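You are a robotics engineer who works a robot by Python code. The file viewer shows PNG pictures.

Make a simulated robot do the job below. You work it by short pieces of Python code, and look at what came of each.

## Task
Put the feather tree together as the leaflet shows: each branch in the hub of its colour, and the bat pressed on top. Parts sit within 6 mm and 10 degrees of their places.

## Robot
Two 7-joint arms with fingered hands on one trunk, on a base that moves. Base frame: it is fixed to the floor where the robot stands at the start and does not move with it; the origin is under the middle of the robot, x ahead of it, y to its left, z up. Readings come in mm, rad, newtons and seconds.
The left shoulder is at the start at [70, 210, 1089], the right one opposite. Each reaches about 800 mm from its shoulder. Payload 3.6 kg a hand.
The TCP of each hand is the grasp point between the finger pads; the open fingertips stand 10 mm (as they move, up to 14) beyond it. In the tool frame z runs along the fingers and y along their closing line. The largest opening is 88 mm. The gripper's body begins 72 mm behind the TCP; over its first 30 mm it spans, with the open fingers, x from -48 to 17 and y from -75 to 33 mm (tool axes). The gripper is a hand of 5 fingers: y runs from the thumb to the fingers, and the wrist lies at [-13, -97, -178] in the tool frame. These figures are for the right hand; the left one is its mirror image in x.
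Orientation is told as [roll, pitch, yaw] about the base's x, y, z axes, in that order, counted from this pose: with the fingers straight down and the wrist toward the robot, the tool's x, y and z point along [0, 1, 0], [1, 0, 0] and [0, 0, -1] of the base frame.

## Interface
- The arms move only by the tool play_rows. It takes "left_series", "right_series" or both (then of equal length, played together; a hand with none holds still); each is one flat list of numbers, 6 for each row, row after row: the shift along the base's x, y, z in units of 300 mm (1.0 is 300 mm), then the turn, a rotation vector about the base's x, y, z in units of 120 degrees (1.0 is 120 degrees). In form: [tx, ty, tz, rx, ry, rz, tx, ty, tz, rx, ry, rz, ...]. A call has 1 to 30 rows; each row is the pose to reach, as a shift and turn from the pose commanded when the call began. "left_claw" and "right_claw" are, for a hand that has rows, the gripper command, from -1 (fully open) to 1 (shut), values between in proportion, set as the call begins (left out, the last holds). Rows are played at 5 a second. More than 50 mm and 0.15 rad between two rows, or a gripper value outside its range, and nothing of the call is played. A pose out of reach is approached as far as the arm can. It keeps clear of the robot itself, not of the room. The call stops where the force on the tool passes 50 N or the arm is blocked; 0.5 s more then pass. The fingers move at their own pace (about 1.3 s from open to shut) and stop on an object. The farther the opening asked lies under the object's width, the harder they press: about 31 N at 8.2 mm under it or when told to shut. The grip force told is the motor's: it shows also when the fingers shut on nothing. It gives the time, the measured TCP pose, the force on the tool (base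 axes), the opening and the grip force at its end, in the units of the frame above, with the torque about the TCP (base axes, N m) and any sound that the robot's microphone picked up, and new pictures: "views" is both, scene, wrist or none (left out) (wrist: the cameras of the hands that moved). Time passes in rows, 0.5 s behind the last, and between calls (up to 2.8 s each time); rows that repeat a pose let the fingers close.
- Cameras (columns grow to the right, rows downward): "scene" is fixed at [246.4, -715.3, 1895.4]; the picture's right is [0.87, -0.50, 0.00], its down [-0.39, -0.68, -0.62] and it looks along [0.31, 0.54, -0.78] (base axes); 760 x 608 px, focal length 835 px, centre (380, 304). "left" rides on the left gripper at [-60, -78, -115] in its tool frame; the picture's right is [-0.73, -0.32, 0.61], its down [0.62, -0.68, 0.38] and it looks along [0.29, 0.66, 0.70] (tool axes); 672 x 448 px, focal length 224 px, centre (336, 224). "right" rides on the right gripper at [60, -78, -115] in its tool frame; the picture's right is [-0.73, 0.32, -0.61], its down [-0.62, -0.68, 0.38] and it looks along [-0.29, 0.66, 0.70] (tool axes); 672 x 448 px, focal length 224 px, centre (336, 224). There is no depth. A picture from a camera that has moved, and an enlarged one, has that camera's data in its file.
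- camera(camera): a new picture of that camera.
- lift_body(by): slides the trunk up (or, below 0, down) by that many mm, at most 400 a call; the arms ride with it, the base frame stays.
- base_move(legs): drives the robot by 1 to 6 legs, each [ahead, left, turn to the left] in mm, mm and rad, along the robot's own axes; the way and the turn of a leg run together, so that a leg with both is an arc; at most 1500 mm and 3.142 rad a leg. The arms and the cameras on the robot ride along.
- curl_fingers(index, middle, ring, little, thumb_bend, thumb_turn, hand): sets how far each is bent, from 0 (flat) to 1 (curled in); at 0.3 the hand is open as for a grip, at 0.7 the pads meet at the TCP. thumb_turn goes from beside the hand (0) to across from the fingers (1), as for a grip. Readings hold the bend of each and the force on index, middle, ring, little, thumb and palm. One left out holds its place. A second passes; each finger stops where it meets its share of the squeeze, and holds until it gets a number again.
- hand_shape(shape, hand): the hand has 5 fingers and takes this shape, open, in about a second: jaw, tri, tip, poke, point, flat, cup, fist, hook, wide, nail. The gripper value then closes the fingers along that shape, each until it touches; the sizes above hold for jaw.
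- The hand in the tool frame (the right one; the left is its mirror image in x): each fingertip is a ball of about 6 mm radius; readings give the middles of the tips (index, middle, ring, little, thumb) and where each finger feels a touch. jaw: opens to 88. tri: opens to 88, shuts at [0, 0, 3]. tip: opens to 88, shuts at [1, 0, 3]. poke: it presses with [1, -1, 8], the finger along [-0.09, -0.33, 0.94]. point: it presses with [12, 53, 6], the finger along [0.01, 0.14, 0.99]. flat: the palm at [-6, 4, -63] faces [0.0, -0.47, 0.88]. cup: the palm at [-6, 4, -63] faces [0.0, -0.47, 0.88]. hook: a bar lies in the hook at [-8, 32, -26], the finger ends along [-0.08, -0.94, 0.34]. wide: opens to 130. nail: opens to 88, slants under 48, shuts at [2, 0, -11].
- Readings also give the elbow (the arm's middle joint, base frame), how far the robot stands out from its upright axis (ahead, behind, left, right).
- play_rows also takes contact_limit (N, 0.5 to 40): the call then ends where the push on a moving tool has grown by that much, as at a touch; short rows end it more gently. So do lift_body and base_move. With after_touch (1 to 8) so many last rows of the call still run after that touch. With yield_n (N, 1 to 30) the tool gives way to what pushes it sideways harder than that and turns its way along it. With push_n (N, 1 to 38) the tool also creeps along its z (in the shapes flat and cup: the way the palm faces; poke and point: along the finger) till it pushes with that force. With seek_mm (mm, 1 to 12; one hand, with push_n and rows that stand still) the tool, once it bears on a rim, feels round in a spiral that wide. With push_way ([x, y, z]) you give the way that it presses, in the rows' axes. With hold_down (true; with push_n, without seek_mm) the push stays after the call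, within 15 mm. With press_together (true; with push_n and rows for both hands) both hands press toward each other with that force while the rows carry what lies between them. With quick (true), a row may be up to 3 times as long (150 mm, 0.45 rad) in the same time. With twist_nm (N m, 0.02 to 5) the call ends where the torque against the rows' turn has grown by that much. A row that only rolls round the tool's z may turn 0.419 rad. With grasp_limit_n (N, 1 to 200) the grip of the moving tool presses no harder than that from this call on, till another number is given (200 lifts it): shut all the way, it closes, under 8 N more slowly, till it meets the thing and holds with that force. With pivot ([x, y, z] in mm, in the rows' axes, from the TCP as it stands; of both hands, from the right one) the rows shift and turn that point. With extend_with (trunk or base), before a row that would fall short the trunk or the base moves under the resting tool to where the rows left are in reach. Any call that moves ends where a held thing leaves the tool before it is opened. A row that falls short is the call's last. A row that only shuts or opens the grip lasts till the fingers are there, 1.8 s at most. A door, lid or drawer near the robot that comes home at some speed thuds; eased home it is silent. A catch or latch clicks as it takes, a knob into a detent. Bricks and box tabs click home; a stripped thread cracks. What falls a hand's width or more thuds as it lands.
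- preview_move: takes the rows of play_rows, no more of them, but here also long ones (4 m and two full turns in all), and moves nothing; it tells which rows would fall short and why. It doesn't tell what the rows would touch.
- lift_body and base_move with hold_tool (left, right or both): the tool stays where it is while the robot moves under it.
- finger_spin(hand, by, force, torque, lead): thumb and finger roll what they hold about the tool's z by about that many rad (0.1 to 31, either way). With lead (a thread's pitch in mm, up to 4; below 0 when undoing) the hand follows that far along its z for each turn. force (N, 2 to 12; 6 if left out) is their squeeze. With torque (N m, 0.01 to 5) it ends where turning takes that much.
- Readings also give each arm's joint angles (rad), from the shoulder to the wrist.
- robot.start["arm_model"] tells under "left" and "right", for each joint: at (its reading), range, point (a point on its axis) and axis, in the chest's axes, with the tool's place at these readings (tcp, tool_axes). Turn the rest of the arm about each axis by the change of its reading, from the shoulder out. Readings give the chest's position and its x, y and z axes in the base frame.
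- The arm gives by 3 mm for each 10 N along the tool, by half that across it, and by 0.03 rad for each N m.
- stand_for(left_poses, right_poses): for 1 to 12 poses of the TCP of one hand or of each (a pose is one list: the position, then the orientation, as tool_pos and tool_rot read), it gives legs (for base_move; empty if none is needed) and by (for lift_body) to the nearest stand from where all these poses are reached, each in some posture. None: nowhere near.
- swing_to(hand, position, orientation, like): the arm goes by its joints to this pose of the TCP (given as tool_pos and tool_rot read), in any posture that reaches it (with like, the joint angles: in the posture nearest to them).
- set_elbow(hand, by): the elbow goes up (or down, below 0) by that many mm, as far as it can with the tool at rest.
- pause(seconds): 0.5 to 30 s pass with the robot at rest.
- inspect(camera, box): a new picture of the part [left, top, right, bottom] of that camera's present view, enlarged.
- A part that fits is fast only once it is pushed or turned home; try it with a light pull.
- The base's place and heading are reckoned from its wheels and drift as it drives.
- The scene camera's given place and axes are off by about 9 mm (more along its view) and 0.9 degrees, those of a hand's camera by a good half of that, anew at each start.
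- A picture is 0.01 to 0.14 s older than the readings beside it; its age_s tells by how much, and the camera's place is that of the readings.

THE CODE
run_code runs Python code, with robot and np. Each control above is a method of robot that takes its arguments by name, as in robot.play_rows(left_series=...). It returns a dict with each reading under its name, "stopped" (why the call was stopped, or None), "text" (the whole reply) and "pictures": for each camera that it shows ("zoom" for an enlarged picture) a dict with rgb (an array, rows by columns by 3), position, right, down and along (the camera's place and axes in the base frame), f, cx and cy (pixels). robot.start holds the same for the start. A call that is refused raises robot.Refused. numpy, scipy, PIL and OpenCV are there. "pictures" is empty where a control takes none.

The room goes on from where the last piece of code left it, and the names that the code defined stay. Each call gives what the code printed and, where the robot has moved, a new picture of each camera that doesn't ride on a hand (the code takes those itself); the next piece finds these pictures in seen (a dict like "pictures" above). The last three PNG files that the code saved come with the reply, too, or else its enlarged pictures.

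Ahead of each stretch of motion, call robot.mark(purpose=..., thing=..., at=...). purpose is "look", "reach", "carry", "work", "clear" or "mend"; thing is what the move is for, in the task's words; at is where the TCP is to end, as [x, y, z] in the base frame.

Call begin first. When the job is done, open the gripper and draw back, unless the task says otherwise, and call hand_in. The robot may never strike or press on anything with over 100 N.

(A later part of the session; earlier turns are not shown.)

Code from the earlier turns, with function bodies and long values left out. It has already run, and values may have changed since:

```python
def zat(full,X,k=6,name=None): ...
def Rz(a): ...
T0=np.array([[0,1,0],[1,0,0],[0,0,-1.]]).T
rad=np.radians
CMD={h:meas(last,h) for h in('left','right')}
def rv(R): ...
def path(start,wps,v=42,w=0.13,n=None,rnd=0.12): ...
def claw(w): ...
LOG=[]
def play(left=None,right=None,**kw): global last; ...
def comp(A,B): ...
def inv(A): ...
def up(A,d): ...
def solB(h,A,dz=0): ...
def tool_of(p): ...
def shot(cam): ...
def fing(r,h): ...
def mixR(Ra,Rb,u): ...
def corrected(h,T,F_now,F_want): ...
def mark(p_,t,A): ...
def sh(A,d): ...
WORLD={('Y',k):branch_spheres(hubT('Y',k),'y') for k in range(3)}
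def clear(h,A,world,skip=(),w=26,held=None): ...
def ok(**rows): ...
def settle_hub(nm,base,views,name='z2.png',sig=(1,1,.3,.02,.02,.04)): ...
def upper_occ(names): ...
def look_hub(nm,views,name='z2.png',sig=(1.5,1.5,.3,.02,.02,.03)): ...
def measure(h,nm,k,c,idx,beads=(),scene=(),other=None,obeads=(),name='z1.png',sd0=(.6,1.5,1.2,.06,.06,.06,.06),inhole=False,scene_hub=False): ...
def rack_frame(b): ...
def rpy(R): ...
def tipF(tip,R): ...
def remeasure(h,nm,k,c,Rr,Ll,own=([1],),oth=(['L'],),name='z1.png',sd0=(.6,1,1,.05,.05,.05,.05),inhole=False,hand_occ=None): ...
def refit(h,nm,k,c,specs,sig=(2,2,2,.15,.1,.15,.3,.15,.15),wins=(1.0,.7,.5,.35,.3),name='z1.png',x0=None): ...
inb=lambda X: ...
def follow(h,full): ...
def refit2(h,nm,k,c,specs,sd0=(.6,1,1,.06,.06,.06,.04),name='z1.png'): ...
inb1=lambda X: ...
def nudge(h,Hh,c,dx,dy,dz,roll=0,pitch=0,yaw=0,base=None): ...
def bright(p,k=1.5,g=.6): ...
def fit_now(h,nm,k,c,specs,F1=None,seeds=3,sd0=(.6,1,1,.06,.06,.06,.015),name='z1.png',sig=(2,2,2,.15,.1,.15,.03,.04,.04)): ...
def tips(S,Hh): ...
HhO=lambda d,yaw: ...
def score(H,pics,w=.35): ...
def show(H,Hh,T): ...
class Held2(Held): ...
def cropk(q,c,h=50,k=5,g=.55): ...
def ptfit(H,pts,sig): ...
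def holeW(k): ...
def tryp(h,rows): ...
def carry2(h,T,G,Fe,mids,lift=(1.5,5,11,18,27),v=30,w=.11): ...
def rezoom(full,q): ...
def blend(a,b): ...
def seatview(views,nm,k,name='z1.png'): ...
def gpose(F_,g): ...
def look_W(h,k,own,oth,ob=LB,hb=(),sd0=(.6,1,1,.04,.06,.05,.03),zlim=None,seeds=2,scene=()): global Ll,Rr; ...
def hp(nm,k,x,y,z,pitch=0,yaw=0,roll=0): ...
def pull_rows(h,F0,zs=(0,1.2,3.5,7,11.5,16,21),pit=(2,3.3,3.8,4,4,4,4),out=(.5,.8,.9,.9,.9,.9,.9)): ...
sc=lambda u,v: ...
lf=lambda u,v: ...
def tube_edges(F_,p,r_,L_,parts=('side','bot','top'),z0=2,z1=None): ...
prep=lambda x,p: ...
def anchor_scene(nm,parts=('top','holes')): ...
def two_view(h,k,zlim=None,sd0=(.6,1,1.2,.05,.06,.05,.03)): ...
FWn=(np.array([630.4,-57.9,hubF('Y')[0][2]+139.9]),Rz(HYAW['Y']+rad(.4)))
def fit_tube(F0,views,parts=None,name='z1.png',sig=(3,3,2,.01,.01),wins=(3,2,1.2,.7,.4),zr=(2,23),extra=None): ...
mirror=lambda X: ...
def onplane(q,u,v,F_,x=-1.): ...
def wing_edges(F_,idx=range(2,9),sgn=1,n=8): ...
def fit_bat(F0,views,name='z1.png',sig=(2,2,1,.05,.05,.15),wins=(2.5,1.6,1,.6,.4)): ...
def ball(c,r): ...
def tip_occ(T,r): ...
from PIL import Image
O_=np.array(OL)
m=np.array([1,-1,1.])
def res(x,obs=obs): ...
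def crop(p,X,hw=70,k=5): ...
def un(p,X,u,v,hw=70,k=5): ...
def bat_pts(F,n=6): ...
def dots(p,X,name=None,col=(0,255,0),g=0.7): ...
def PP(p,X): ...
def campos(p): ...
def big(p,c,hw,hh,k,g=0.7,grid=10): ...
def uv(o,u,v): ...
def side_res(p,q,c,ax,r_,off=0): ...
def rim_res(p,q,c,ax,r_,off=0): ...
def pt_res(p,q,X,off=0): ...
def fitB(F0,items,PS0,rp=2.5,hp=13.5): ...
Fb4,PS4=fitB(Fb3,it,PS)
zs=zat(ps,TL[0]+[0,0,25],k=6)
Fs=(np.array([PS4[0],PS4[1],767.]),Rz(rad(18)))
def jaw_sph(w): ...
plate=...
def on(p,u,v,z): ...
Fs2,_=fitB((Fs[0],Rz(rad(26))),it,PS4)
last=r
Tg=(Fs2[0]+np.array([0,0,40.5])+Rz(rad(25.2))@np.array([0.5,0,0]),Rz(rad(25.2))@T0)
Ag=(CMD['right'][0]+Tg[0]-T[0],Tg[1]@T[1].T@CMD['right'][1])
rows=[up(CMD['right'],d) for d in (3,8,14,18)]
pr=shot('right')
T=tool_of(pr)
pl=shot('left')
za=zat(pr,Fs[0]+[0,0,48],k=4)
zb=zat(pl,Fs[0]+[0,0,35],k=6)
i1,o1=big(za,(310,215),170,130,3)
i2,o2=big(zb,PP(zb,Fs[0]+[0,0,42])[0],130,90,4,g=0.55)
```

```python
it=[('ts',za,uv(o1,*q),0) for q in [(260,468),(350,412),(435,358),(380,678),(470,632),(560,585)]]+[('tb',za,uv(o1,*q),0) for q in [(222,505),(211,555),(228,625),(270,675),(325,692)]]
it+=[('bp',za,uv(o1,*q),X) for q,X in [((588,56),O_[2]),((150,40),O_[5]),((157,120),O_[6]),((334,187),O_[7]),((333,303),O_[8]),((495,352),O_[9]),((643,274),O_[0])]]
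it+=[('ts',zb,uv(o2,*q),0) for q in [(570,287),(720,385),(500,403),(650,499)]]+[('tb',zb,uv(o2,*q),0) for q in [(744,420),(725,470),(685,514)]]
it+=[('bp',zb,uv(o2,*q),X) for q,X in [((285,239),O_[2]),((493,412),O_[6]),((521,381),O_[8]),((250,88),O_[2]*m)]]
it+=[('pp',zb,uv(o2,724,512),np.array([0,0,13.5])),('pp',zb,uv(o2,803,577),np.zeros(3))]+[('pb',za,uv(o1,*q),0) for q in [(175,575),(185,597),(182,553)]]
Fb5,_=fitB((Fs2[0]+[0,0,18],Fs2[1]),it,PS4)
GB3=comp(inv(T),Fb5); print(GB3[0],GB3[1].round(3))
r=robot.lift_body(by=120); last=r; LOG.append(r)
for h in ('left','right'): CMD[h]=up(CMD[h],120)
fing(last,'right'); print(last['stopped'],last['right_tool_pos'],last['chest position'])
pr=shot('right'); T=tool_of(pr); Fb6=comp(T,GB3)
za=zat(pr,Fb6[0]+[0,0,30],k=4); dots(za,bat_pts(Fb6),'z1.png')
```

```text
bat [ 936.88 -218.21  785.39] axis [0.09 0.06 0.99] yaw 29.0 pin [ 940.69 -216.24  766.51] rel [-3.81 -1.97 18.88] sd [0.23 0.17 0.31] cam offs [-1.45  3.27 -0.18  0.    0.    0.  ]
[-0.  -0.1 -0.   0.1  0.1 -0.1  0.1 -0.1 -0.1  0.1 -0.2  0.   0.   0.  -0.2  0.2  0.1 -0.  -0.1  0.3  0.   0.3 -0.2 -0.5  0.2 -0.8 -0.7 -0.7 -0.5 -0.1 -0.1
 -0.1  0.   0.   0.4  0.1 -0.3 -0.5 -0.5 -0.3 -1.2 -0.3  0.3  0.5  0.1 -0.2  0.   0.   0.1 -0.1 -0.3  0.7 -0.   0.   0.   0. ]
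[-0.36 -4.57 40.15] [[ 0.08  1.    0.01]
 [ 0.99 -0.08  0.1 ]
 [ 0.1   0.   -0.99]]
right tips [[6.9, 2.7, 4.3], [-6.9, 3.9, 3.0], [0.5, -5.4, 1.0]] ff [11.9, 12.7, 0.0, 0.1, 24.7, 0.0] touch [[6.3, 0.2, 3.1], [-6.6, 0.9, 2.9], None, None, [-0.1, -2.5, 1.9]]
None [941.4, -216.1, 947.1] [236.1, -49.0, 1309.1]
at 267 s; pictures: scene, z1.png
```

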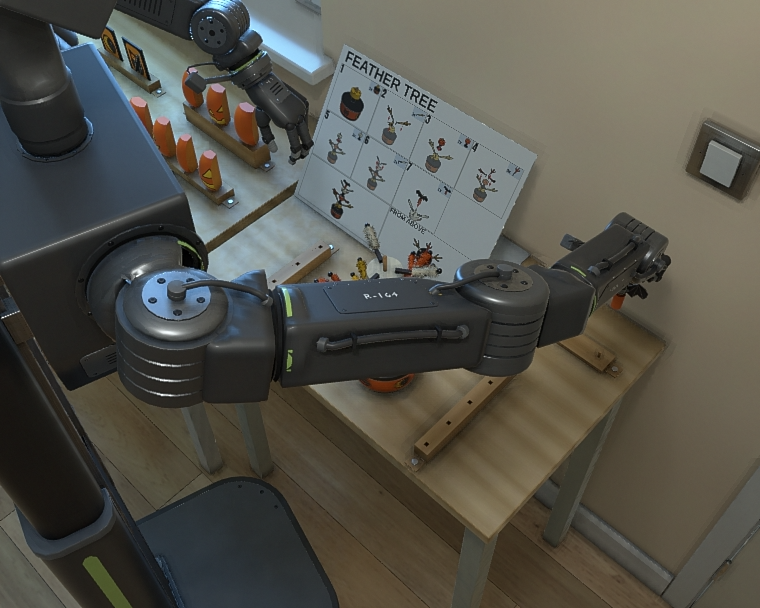

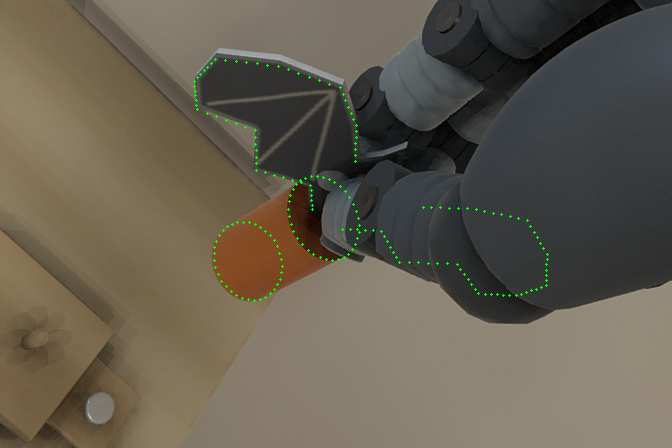

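```python
Fw=(FWn[0]+np.array([0,0,35.5]),Rz(rad(18.9)))
Tw=comp(Fw,inv(GB3)); off=np.array([1.0,-0.5,0])
Aw=(Tw[0]-off,Tw[1]@T[1].T@CMD['right'][1]); print(Aw[0],np.degrees(rv(Aw[1]@T0.T)))
S=CMD['right']
W1=(np.array([830,-165,1065.]),mixR(S[1],Aw[1],0.45)); W2=(Aw[0]+np.array([50,-27,26.]),mixR(S[1],Aw[1],0.9)); W3=(Aw[0]+np.array([3,-2,14.]),Aw[1])
rows=path(S,[W1,W2,W3,Aw],v=36,w=0.1); print(len(rows))
ok(right=rows)
bp=np.r_[plate,[[0,0,0]]]
WP=np.concatenate([np.asarray(v)[:,:3] for v in WORLD.values()]); WR=np.concatenate([np.asarray(v)[:,3] for v in WORLD.values()]); print(list(WORLD))
for B in rows:
    F=comp((B[0]+off,B[1]),GB3); X=F[0]+bp@F[1].T
    print(B[0].round(0),'bat',(np.linalg.norm(X[:,None]-WP[None],axis=2)-WR).min().round(0),'hand',clear('right',B,WORLD,w=2))
print(tryp('right',path(S,[W1,W2,W3,Aw,up(Aw,-34)],v=40)))
try: print(solB('right',Aw),solB('right',up(Aw,-32)))
except Exception as e: print(e)
```

```text
[ 629.79  -57.4  1080.07] [ 1.66 -5.88 14.82]
14
every row is in reach
[('Y', 0), ('Y', 1), ('Y', 2), 'Y', 'O', 'base', ('O', 2), ('O', 0), ('O', 1), 'W', ('W', 1), ('W', 0), ('W', 2)]
[ 932. -212.  954.] bat 193.0 hand (146.5, ('W', 1), 20)
[ 910. -202.  978.] bat 180.0 hand (135.5, ('W', 1), 20)
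[ 888. -192. 1001.] bat 169.0 hand (130.8, ('W', 1), 19)
[ 867. -182. 1025.] bat 160.0 hand (131.3, ('W', 1), 19)
[ 845. -172. 1048.] bat 140.0 hand (138.9, ('W', 1), 19)
[ 821. -160. 1066.] bat 119.0 hand (131.6, ('W', 1), 10)
[ 793. -145. 1075.] bat 95.0 hand (105.3, ('W', 1), 2)
[ 764. -130. 1083.] bat 69.0 hand (81.8, ('W', 1), 2)
[ 735. -114. 1091.] bat 43.0 hand (65.9, ('W', 1), 2)
[ 707.  -99. 1099.] bat 32.0 hand (62.3, ('W', 1), 2)
[ 678.  -83. 1103.] bat 37.0 hand (68.1, ('W', 1), 1)
[ 650.  -68. 1097.] bat 26.0 hand (55.6, 'W', 2)
[ 634.  -60. 1086.] bat 11.0 hand (41.6, 'W', 2)
[ 630.  -57. 1080.] bat 5.0 hand (36.4, 'W', 2)
every row is in reach
(np.float64(0.13417755462694192), array([ 2.27,  0.06, -2.42,  2.38,  0.67, -0.95,  2.45]), array([ 315.62, -210.29,  182.97])) (np.float64(0.16808967387808416), array([ 2.07,  0.14, -2.39,  2.35,  0.59, -1.09,  2.35]), array([ 346.69, -233.23,  128.43]))
at 267 s; pictures: scene
```

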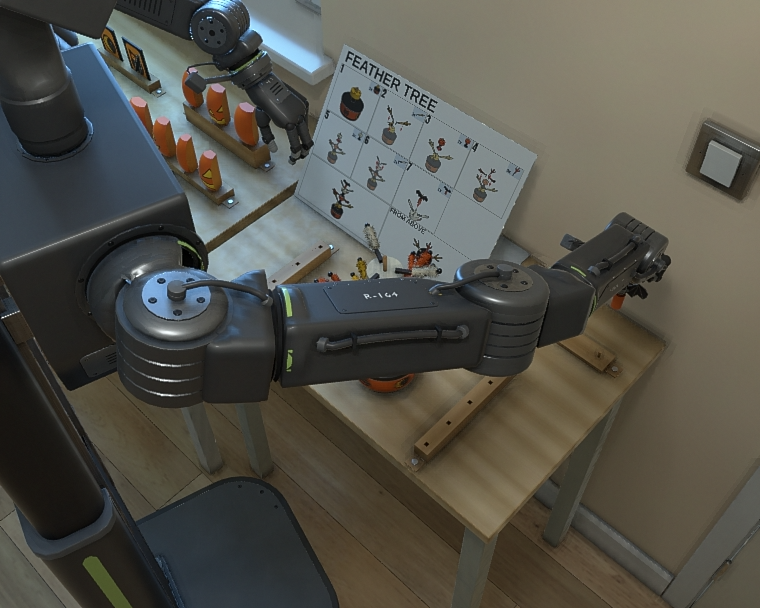

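```python
mark('carry','bat',up(Aw,-31))
r=play(right=rows); fing(last,'right')
pr=shot('right'); T=tool_of(pr); pl=shot('left'); ps=shot('scene')
Fb7=comp(T,GB3); print(Fb7[0],Fb7[1][:,2])
PT=FWn[0].copy()
za=zat(pr,PT+[0,0,48],k=3.5); zb=zat(pl,PT+[0,0,42],k=6); zc=zat(ps,PT+[0,0,35],k=6)
pinT=np.array([[3*np.cos(t),3*np.sin(t),z_] for z_ in (0,26) for t in np.linspace(0,2*np.pi,12,endpoint=False)]+[[0,0,30]])+PT
dots(za,np.r_[bat_pts(Fb7),pinT],'z1.png'); dots(zb,np.r_[bat_pts(Fb7,3),pinT],'z2.png'); dots(zc,np.r_[bat_pts(Fb7,2),pinT[-1:]],'z3.png')
```

```text
right rows 14 miss [ 0.81 -1.8  -1.07] [0.06 0.33 0.12] F [0.1, -0.3, 0.4] T [0.04, 0.0, -0.03] w 0.3 26.1 q [1.876, 0.393, -2.103, 2.382, 0.682, -1.278, 1.998]
t 270.7 stopped None chest z 1312.7 ["right joints allow a turn about the tool's z of: [1.396, -1.222]"]
right tips [[8.0, 2.6, 4.2], [-8.1, 3.8, 2.6], [0.5, -5.4, 1.0]] ff [12.5, 12.3, 0.0, 0.0, 24.7, 0.0] touch [[8.7, -0.4, 3.8], [-7.4, -0.2, 4.0], None, None, [0.6, -1.5, 1.1]]
[ 630.14  -58.56 1038.35] [ 0.   -0.01  1.  ]
at 271 s; pictures: scene, z1.png, z2.png, z3.png
```

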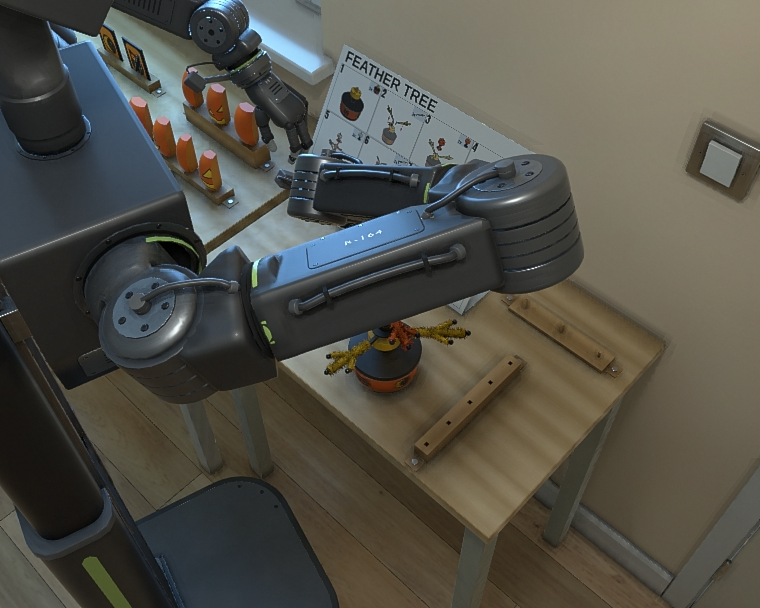

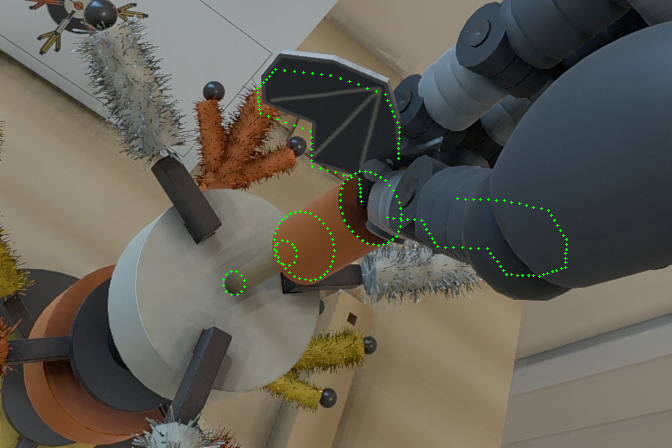

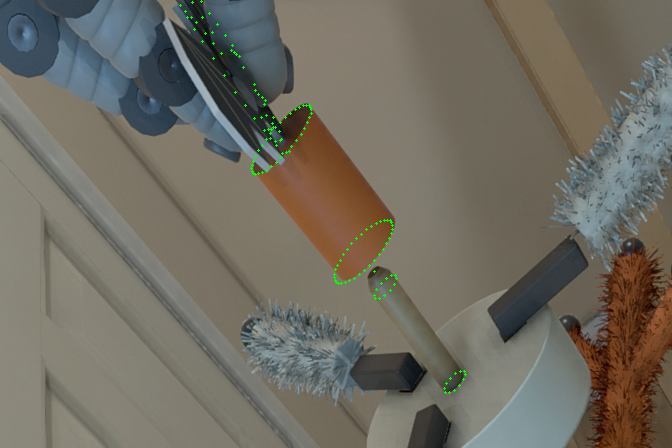

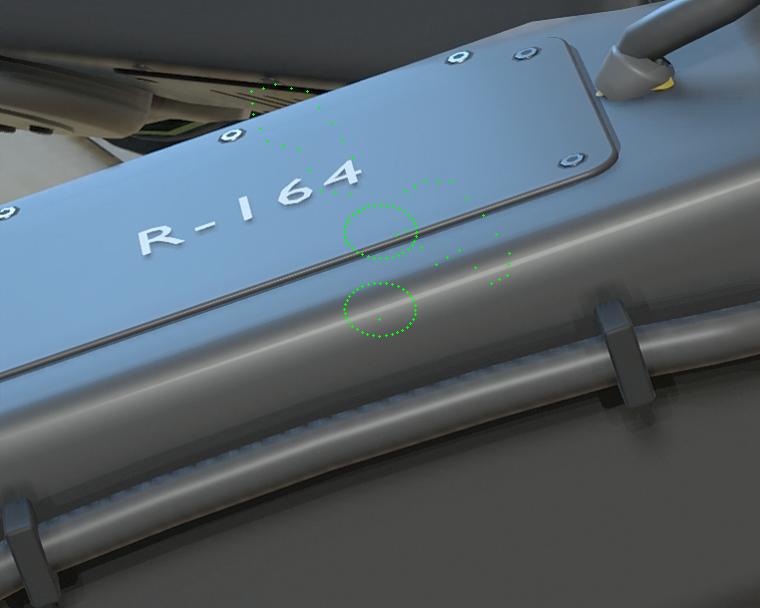

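```python
za=zat(pr,PT+[0,0,30],k=6); zw=zat(pr,PT+[0,8,62],k=4); zb=zat(pl,PT+[0,0,42],k=6)
i1,o1=big(za,PP(za,PT+[0,0,28])[0],170,125,3); i1.save('z1.png')
i2,o2=big(zb,(340,215),180,205,2,g=0.6); i2.save('z2.png')
i3,o3=big(zw,PP(zw,PT+[-5,18,76])[0],125,100,4); i3.save('z3.png'); print(o1,o2,o3)
```

```text
(159, 105, 3) (160, 10, 2) (203, 67, 4)
at 271 s; pictures: z1.png, z2.png, z3.png
```

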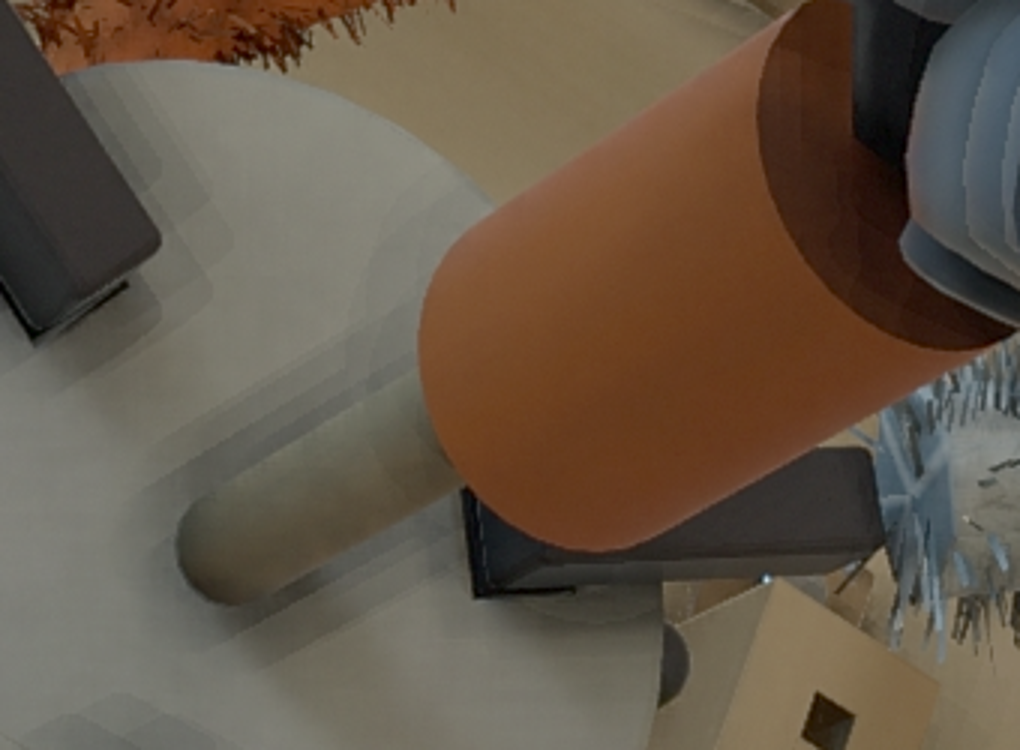

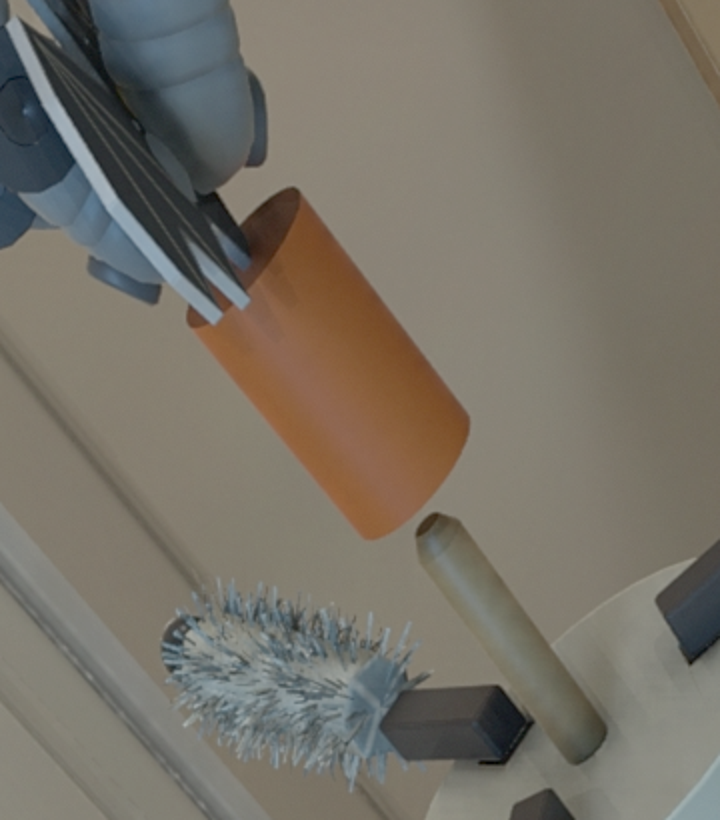

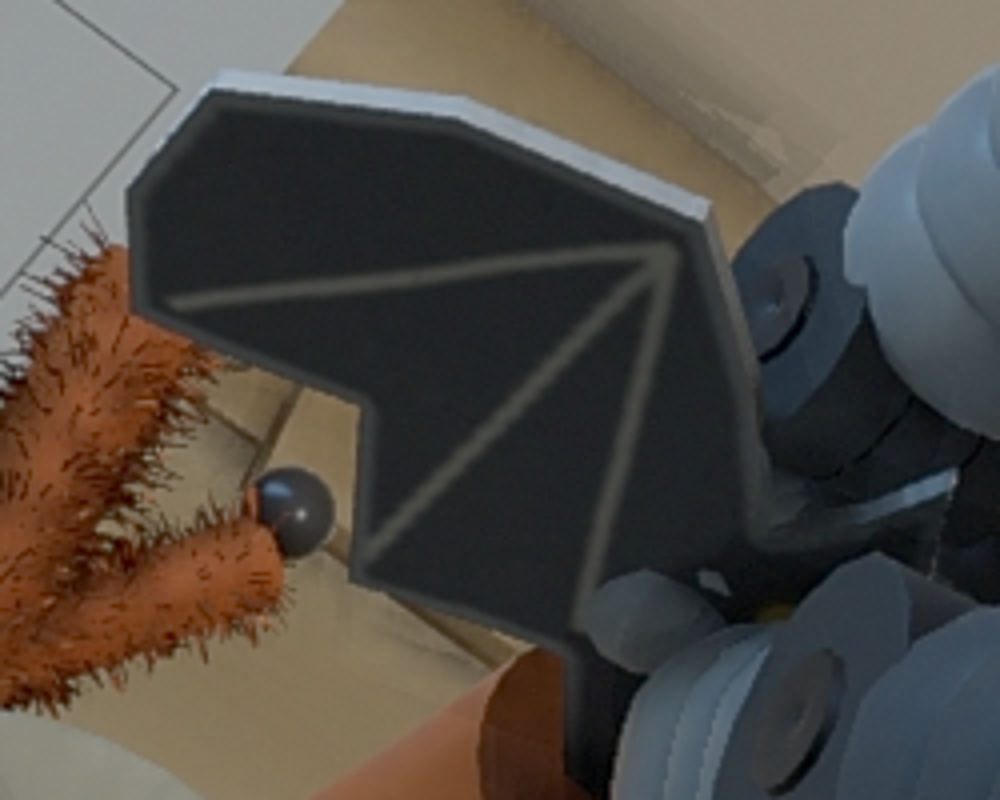

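```python
it=[('ts',za,uv(o1,*q),0) for q in [(490,213),(620,128),(760,32),(660,534),(790,464),(940,378)]]+[('tb',za,uv(o1,*q),0) for q in [(435,272),(419,345),(436,430),(480,500),(540,541),(600,551)]]
it+=[('ps',za,uv(o1,*q),0) for q in [(240,474),(340,414),(405,378),(290,583),(380,532),(450,493)]]+[('pb',za,uv(o1,*q),0) for q in [(177,540),(190,583),(230,605)]]
it+=[('ts',zb,uv(o2,*q),0) for q in [(320,216),(380,296),(455,398),(210,350),(280,435),(350,522)]]+[('tb',zb,uv(o2,*q),0) for q in [(469,428),(449,474),(415,514),(378,538)]]
it+=[('ps',zb,uv(o2,*q),0) for q in [(480,548),(540,631),(595,708),(440,589),(500,667),(555,742)]]+[('pp',zb,uv(o2,428,524),np.array([0,0,30.]))]+[('pb',zb,uv(o2,*q),0) for q in [(606,733),(593,752),(575,764)]]
it+=[('bp',zb,uv(o2,*q),X) for q,X in [((22,17),O_[2]),((222,316),O_[6]),((250,301),O_[8])]]
it+=[('bp',zw,uv(o3,*q),X) for q,X in [((700,223),O_[2]),((455,115),O_[3]),((211,88),O_[4]),((128,190),O_[5]),((131,312),O_[6]),((360,408),O_[7]),((351,580),O_[8]),((563,655),O_[9])]]
Fb8,PT2=fitB(Fb7,it,PT,rp=3.0,hp=30)
GB4=comp(inv(T),Fb8); print(GB4[0],GB4[1].round(3), Fb8[1][:,2]*57.3)
```

```text
bat [ 628.77  -58.77 1038.33] axis [0.03 0.01 1.  ] yaw 13.9 pin [ 630.58  -58.37 1003.86] rel [-1.81 -0.4  34.47] sd [0.12 0.1  0.17] cam offs [-0.91  1.66  0.4   0.    0.    0.  ]
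[ 0.1 -0.1  0.   0.   0.2 -0.   0.1 -0.   0.   0.2  0.2 -0.  -0.1 -0.1 -0.3 -0.1 -0.2 -0.2 -0.1 -0.1 -0.3 -0.1 -0.1 -0.4 -0.  -0.2 -0.1 -0.3 -0.1  0.  -0.
 -0.2 -0.1 -0.2 -0.2 -0.5 -0.4 -0.3 -0.2 -0.1 -0.   0.2 -0.1  0.2  0.1 -0.  -0.1 -0.3 -0.2 -0.  -0.   0.4  0.   0.2 -0.1 -0.2  0.1 -0.1 -0.1 -0.1  0.3 -0.
  0.2 -0.2  0.  -0.1 -0.2 -0.2  0.3  0.1  0.   0.   0. ]
[-0.21 -5.94 40.04] [[-0.02  1.    0.02]
 [ 0.99  0.02  0.14]
 [ 0.14  0.02 -0.99]] [ 1.95  0.6  57.26]
at 271 s; pictures: none, as the robot has not moved
```

```python
Fw=(PT2+np.array([0.2,0.05,31.6]),Rz(rad(18.9)))
A=corrected('right',T,Fb8,Fw)
rows=path(CMD['right'],[A],n=3); ok(right=rows)
r=play(right=rows); fing(last,'right')
pr=shot('right'); T=tool_of(pr); pl=shot('left')
za=zat(pr,PT+[0,0,30],k=6); zw=zat(pr,PT+[0,8,62],k=4); zb=zat(pl,PT+[0,0,42],k=6)
i1,o1=big(za,PP(za,PT+[0,0,28])[0],170,125,3); i1.save('z1.png')
i2,o2=big(zb,(340,215),180,205,2,g=0.6); i2.save('z2.png')
i3,o3=big(zw,PP(zw,PT+[-5,18,73])[0],125,100,4); i3.save('z3.png'); print(o1,o2,o3)
```

```text
every row is in reach
right rows 3 miss [ 1.33 -1.77  2.06] [ 0.14  0.28 -0.  ] F [0.6, -0.5, -0.8] T [-0.03, 0.0, -0.04] w 0.3 26.1 q [1.868, 0.428, -2.133, 2.403, 0.581, -1.229, 1.958]
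t 271.6 stopped None chest z 1312.7 ["right joints allow a turn about the tool's z of: [1.222, -1.222]"]
right tips [[8.0, 2.6, 4.2], [-8.1, 3.8, 2.6], [0.5, -5.4, 1.0]] ff [12.4, 12.3, 0.0, 0.0, 24.8, 0.0] touch [[8.0, 0.5, 2.9], [-8.0, -0.6, 3.0], None, None, [-0.9, -2.4, 1.7]]
(156, 104, 3) (160, 10, 2) (197, 66, 4)
at 272 s; pictures: scene, z1.png, z2.png, z3.png
```

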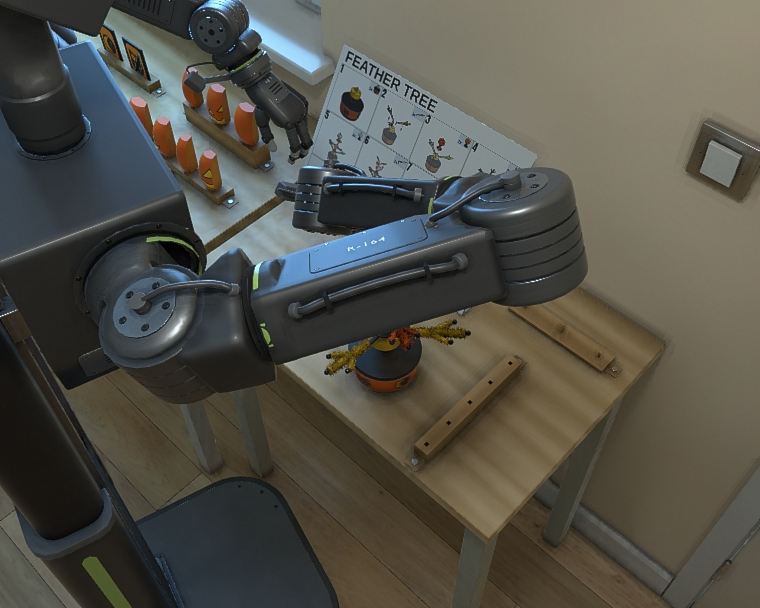

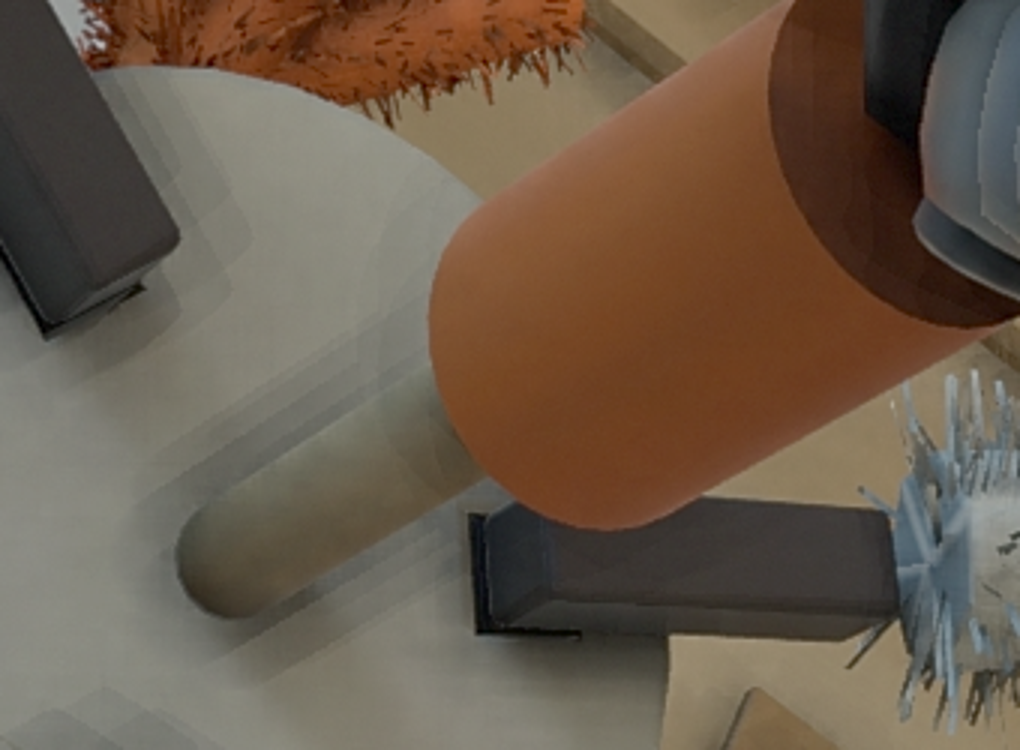

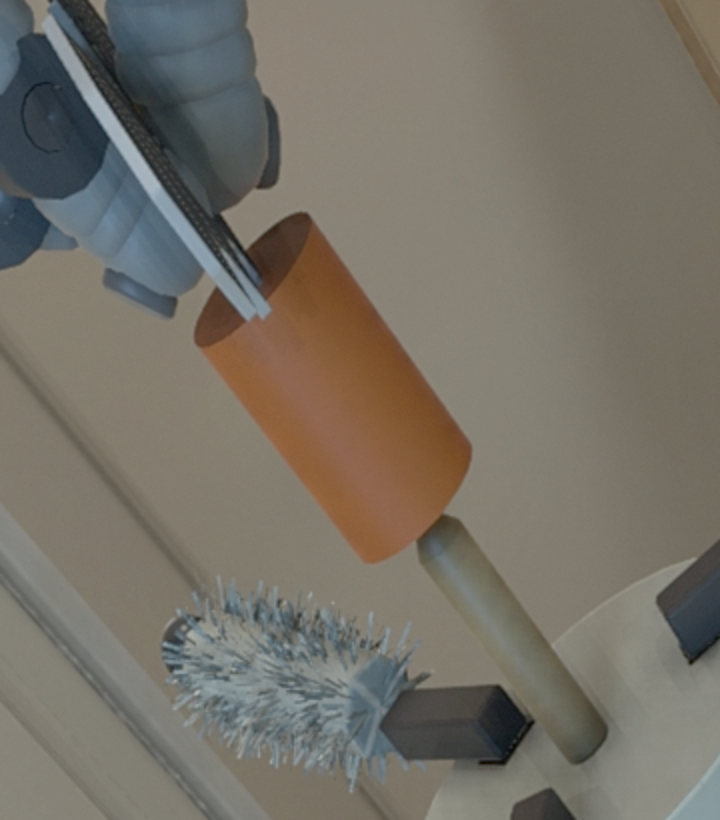

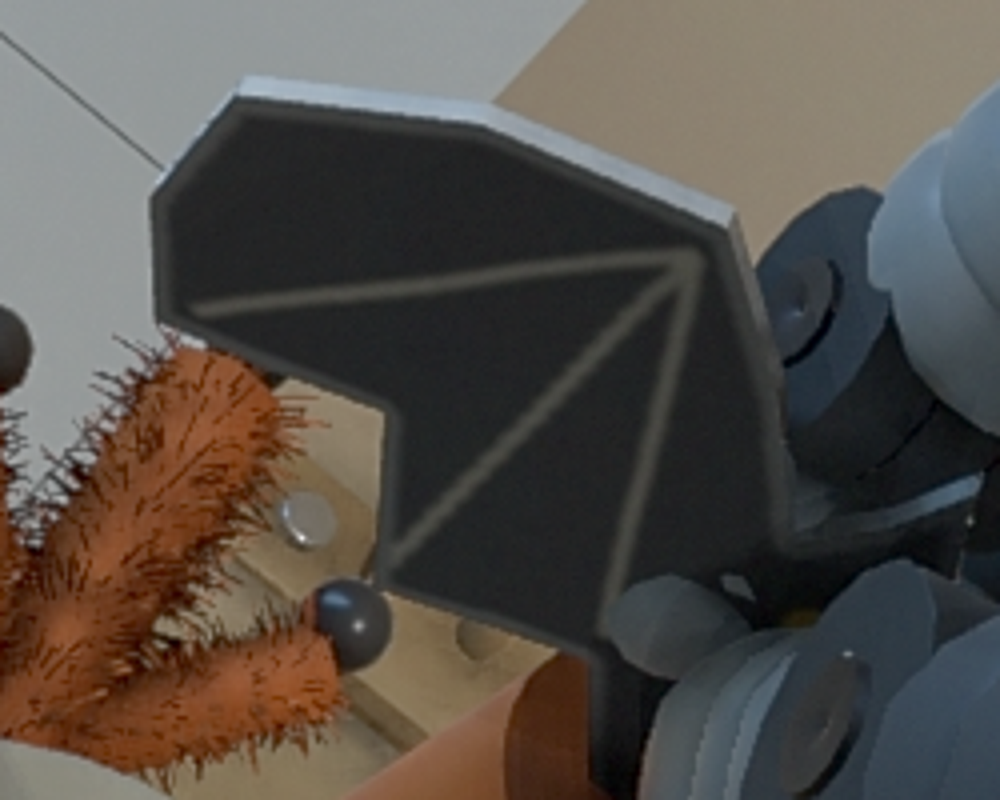

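```python
it=[('ts',za,uv(o1,*q),0) for q in [(500,191),(620,108),(760,15),(690,503),(800,440),(950,358)]]+[('tb',za,uv(o1,*q),0) for q in [(445,250),(429,320),(446,407),(490,476),(550,519),(610,530)]]
it+=[('ps',za,uv(o1,*q),0) for q in [(240,481),(340,417),(415,370),(290,593),(380,538),(470,486)]]+[('pb',za,uv(o1,*q),0) for q in [(175,555),(190,597),(232,618)]]
it+=[('ts',zb,uv(o2,*q),0) for q in [(325,236),(385,321),(460,428),(215,367),(280,455),(350,547)]]+[('tb',zb,uv(o2,*q),0) for q in [(471,457),(450,503),(415,541),(378,562)]]
it+=[('ps',zb,uv(o2,*q),0) for q in [(480,548),(540,631),(595,708),(440,589),(500,667),(555,742)]]+[('pp',zb,uv(o2,428,524),np.array([0,0,30.]))]+[('pb',zb,uv(o2,*q),0) for q in [(606,733),(593,752),(575,764)]]
it+=[('bp',zb,uv(o2,*q),X) for q,X in [((53,15),O_[2]),((257,313),O_[6]),((271,311),O_[8])]]
it+=[('bp',zw,uv(o3,*q),X) for q,X in [((724,230),O_[2]),((480,122),O_[3]),((236,95),O_[4]),((151,198),O_[5]),((157,321),O_[6]),((385,414),O_[7]),((376,587),O_[8]),((588,661),O_[9])]]
Fb9,PT3=fitB(comp(T,GB4),it,PT2,rp=3.0,hp=30)
GB5=comp(inv(T),Fb9); print(GB5[0],GB5[1].round(3), Fb9[1][:,2]*57.3)
```

```text
bat [ 631.01  -58.78 1036.67] axis [ 0. -0.  1.] yaw 18.8 pin [ 631.13  -58.34 1004.34] rel [-0.12 -0.44 32.33] sd [0.12 0.1  0.16] cam offs [-0.24  1.33  0.74  0.    0.    0.  ]
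[ 0.1  0.2  0.1  0.2  0.   0.2 -0.  -0.1 -0.1  0.   0.1  0.1 -0.1 -0.1 -0.2 -0.1 -0.2 -0.  -0.  -0.  -0.2 -0.1 -0.  -0.  -0.2  0.1  0.1 -0.3  0.1  0.1 -0.1
 -0.2 -0.2 -0.3 -0.1 -0.5 -0.4 -0.3 -0.2 -0.2 -0.1  0.1  0.1  0.3 -0.1  0.  -0.2 -0.2 -0.3  0.  -0.   0.5  0.   0.3  0.  -0.1  0.1 -0.1 -0.1 -0.1  0.3 -0.
  0.2 -0.2  0.1  0.   0.2 -0.   0.3  0.1  0.   0.   0. ]
[-0.51 -5.69 40.69] [[-0.02  1.    0.02]
 [ 0.99  0.02  0.14]
 [ 0.14  0.02 -0.99]] [ 0.05 -0.03 57.3 ]
at 272 s; pictures: none, as the robot has not moved
```

```python
mark('work','bat',up(CMD['right'],-29))
A0=(CMD['right'][0]+np.array([0.15,0.4,0]),CMD['right'][1]); Z0=dict(cmd=A0,tool=np.array(last['right_tool_pos']),gap=32.3)
rows=[up(A0,-d) for d in (1.5,3.5,5.5,8,11,14,17,20,22.5,25,27,29,31,33)]
r=play(right=rows,contact_limit=6); fing(last,'right'); print(last['text'][:400]); print([l for l in last['text'].split('\n') if 'sound' in l or 'stop' in l or 'heard' in l])
pr=shot('right'); T=tool_of(pr); pl=shot('left')
za=zat(pr,PT+[0,0,30],k=3.5,name='z1.png'); zb=zat(pl,PT+[0,0,25],k=6)
i2,o2=big(zb,(336,224),200,205,2,g=0.6); i2.save('z2.png'); print(o2, last['right_tool_pos'], Z0['tool'], CMD['right'][0], A0[0])
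```

```text
right rows 14 miss [ 1.58 -0.97 13.26] [ 0.3   0.34 -0.04] F [0.6, 0.6, 3.0] T [0.02, -0.02, -0.04] w 0.3 25.8 q [1.813, 0.408, -2.168, 2.375, 0.51, -1.232, 1.983]
t 274.4 stopped stopped in row 11 (right hand): the force on the tool changed by as much as was asked; the commanded pose now lies on the row's line, as far along as the tool got chest z 1312.9 ["right joints allow a turn about the tool's z of: [1.222, -4.538]", 'heard: snap', "stopped in row 11 (right hand): the force on the tool changed by as much as was asked; the commanded pose now lies on the row's line, as far along as the tool got"]
right tips [[8.0, 2.6, 4.2], [-8.1, 3.8, 2.6], [0.5, -5.4, 1.0]] ff [14.0, 12.2, 0.0, 0.1, 26.4, 0.0] touch [[7.5, -0.3, 3.7], [-8.1, 0.0, 3.2], None, None, [0.2, -1.7, 2.0]]
clock: 274.4
left_tool_pos: [601.1, 198.2, 1041.0]
left_tool_rot: [-0.004, 0.001, -1.072]
left_force: [0.1, -0.8, -0.7]
left_ft_torque: [-0.01, 0.03, -0.02]
left_grip_width: 27.1
left_grasp_force: 0.2
left_shape: tri
left_bend: [0.58, 0.58, 0.95, 0.97, 0.58, 1.0]
left_finger forces: [0.1, 0.0, 0.1, 0.1, 0.0, 0.1]
left_fingertips: [[-7.0, 19.2, 3.1], [7.2, 19.1, 2.8], [21.8, -6.1, -46.5], [30.1, -7
['heard: snap', "stopped in row 11 (right hand): the force on the tool changed by as much as was asked; the commanded pose now lies on the row's line, as far along as the tool got"]
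(136, 19, 2) [632.2, -57.9, 1057.5] [ 631.8  -59.1 1079.3] [ 632.2  -57.9 1057.5] [ 630.62  -56.93 1077.24]
at 274 s; pictures: scene, z1.png, z2.png
```

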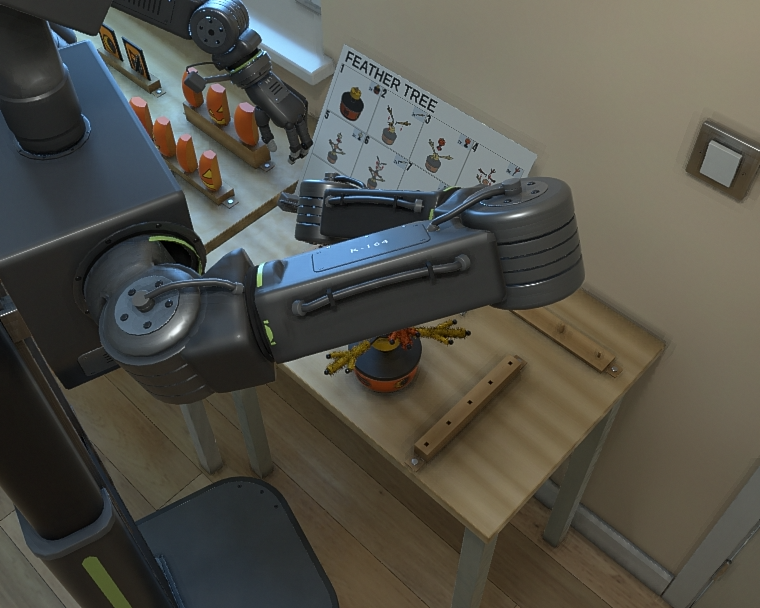

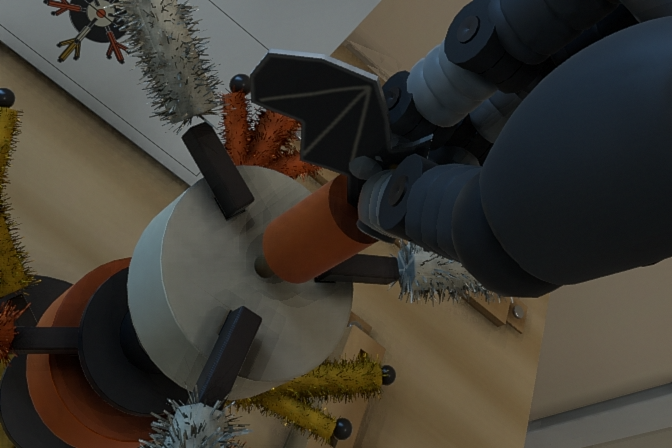

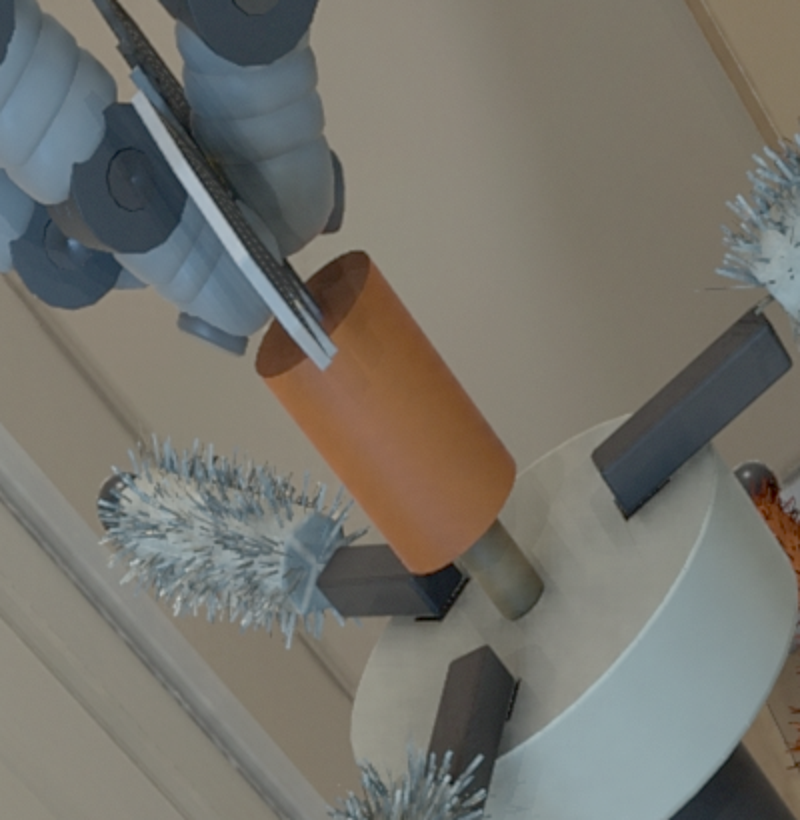

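```python
it=[('ts',zb,uv(o2,*q),0) for q in [(385,281),(440,357),(505,447),(280,397),(340,477),(400,557)]]+[('tb',zb,uv(o2,*q),0) for q in [(516,475),(498,517),(462,555),(425,573)]]
it+=[('ps',zb,uv(o2,*q),0) for q in [(505,527),(535,568),(468,572),(495,606)]]+[('pb',zb,uv(o2,*q),0) for q in [(543,588),(531,608),(513,619)]]
it+=[('bp',zb,uv(o2,*q),X) for q,X in [((141,93),O_[2]),((331,361),O_[6])]]
oI=(0,0,1)
it+=[('bp',za,q,X) for q,X in [((376,83),O_[2]),((324,59),O_[3]),((269,54),O_[4]),((251,77),O_[5]),((251,103),O_[6]),((301,122),O_[7]),((300,160),O_[8])]]
it+=[('tb',za,q,0) for q in [(262,243),(267,264),(283,279),(298,283)]]+[('ts',za,q,0) for q in [(275,219),(320,189),(320,274),(360,251)]]+[('pb',za,q,0) for q in [(255,266),(259,274),(266,278)]]
Fb10,PT4=fitB(comp(T,GB5),it,PT3,rp=3.0,hp=30)
print(comp(inv(T),Fb10)[0])
ps=shot('scene')
z=robot.inspect(camera='left',box=[150,150,450,350])['pictures']['zoom']; Image.fromarray(z['rgb']).save('z1.png')
Image.fromarray(pl['rgb']).resize((1344,896)).save('z2.png')
```

```text
bat [ 631.3   -57.48 1015.99] axis [0.01 0.   1.  ] yaw 19.8 pin [ 631.35  -57.55 1003.89] rel [-0.05  0.08 12.1 ] sd [0.17 0.29 0.21] cam offs [-0.38  1.24  0.1   0.    0.    0.  ]
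[-0.4 -0.3 -0.2 -0.8 -0.5 -0.1 -0.3  0.1  0.1 -0.1 -0.   0.1  0.1 -0.2  0.   0.2 -0.   0.2  0.1  0.  -0.1 -0.1 -0.2 -0.2  0.4  0.   0.2 -0.1 -0.3  0.3 -0.1
  0.1  0.   0.4  0.   0.1  0.3 -0.2 -0.2 -0.2 -0.5 -0.  -0.2 -0.  -0.1 -0.   0.   0.1 -0.2 -0.1  0.2  0.   0.   0.   0. ]
[-0.65 -6.23 40.2 ]
at 274 s; pictures: z1.png, z2.png
```

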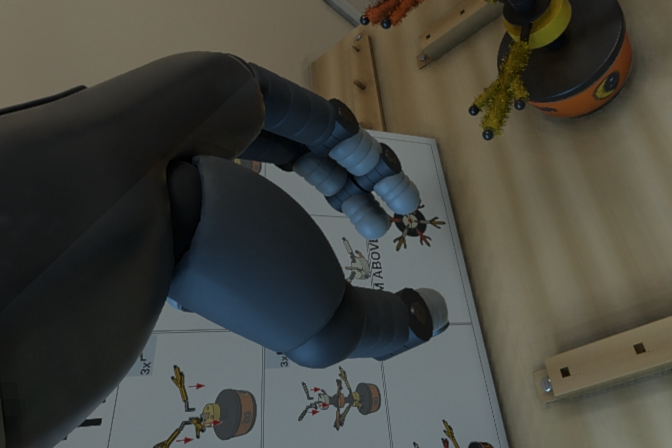

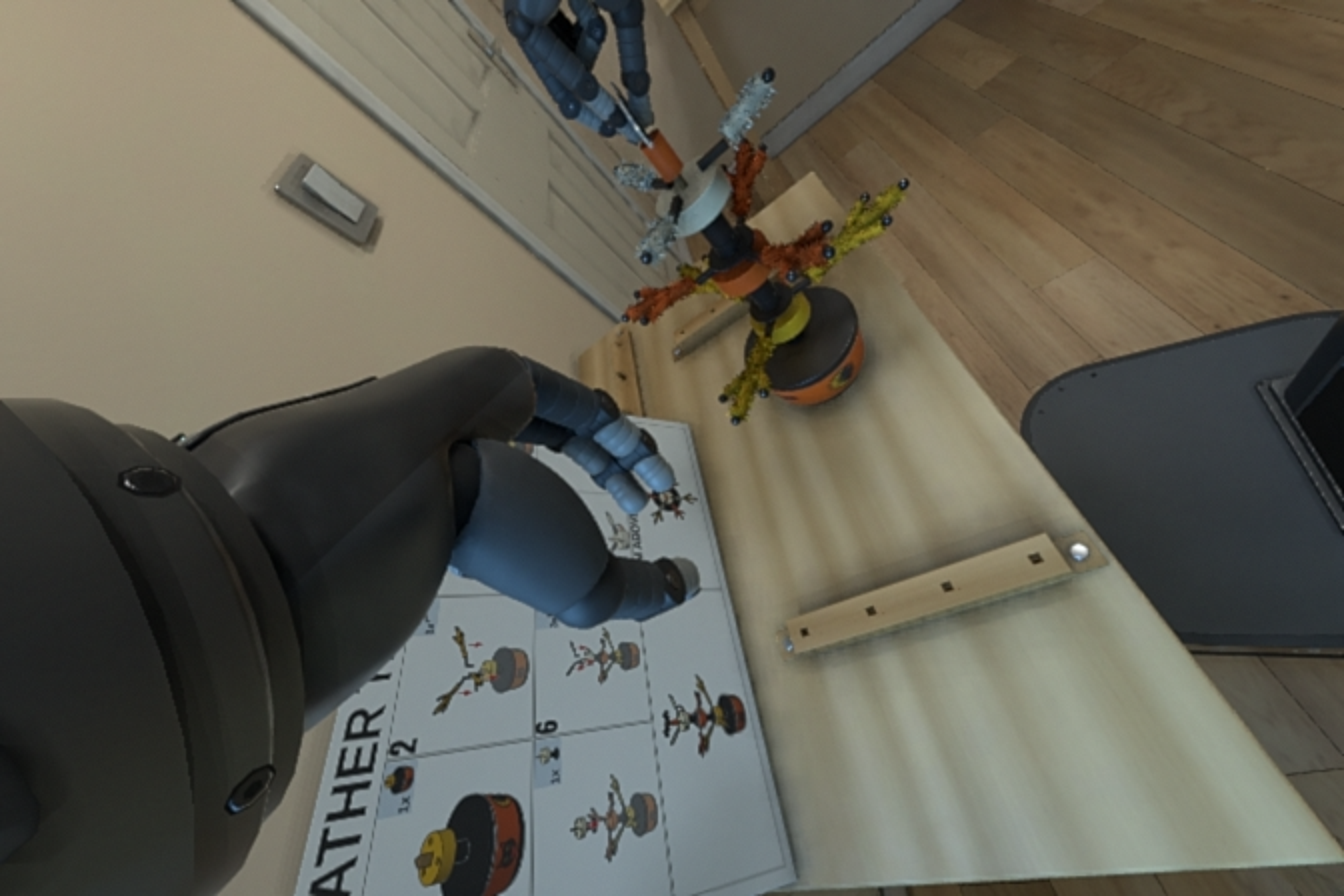

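```python
z=robot.inspect(camera='left',box=[296,321,408,396])['pictures']['zoom']
im=Image.fromarray((255*(z['rgb']/255.)**0.7).astype(np.uint8)).crop((170,60,490,380)).resize((960,960),Image.BICUBIC).rotate(-97,Image.BICUBIC); im.save('z1.png')
z2=robot.inspect(camera='left',box=[305,225,375,280])['pictures']['zoom']
Image.fromarray((255*(z2['rgb']/255.)**0.7).astype(np.uint8)).save('z2.png')
im=Image.fromarray((255*(zs['rgb']/255.)**0.7).astype(np.uint8)).crop((620,180,760,460)).resize((560,1120),Image.BICUBIC); im.save('z3.png')
```

```text
at 274 s; pictures: z1.png, z2.png, z3.png
```

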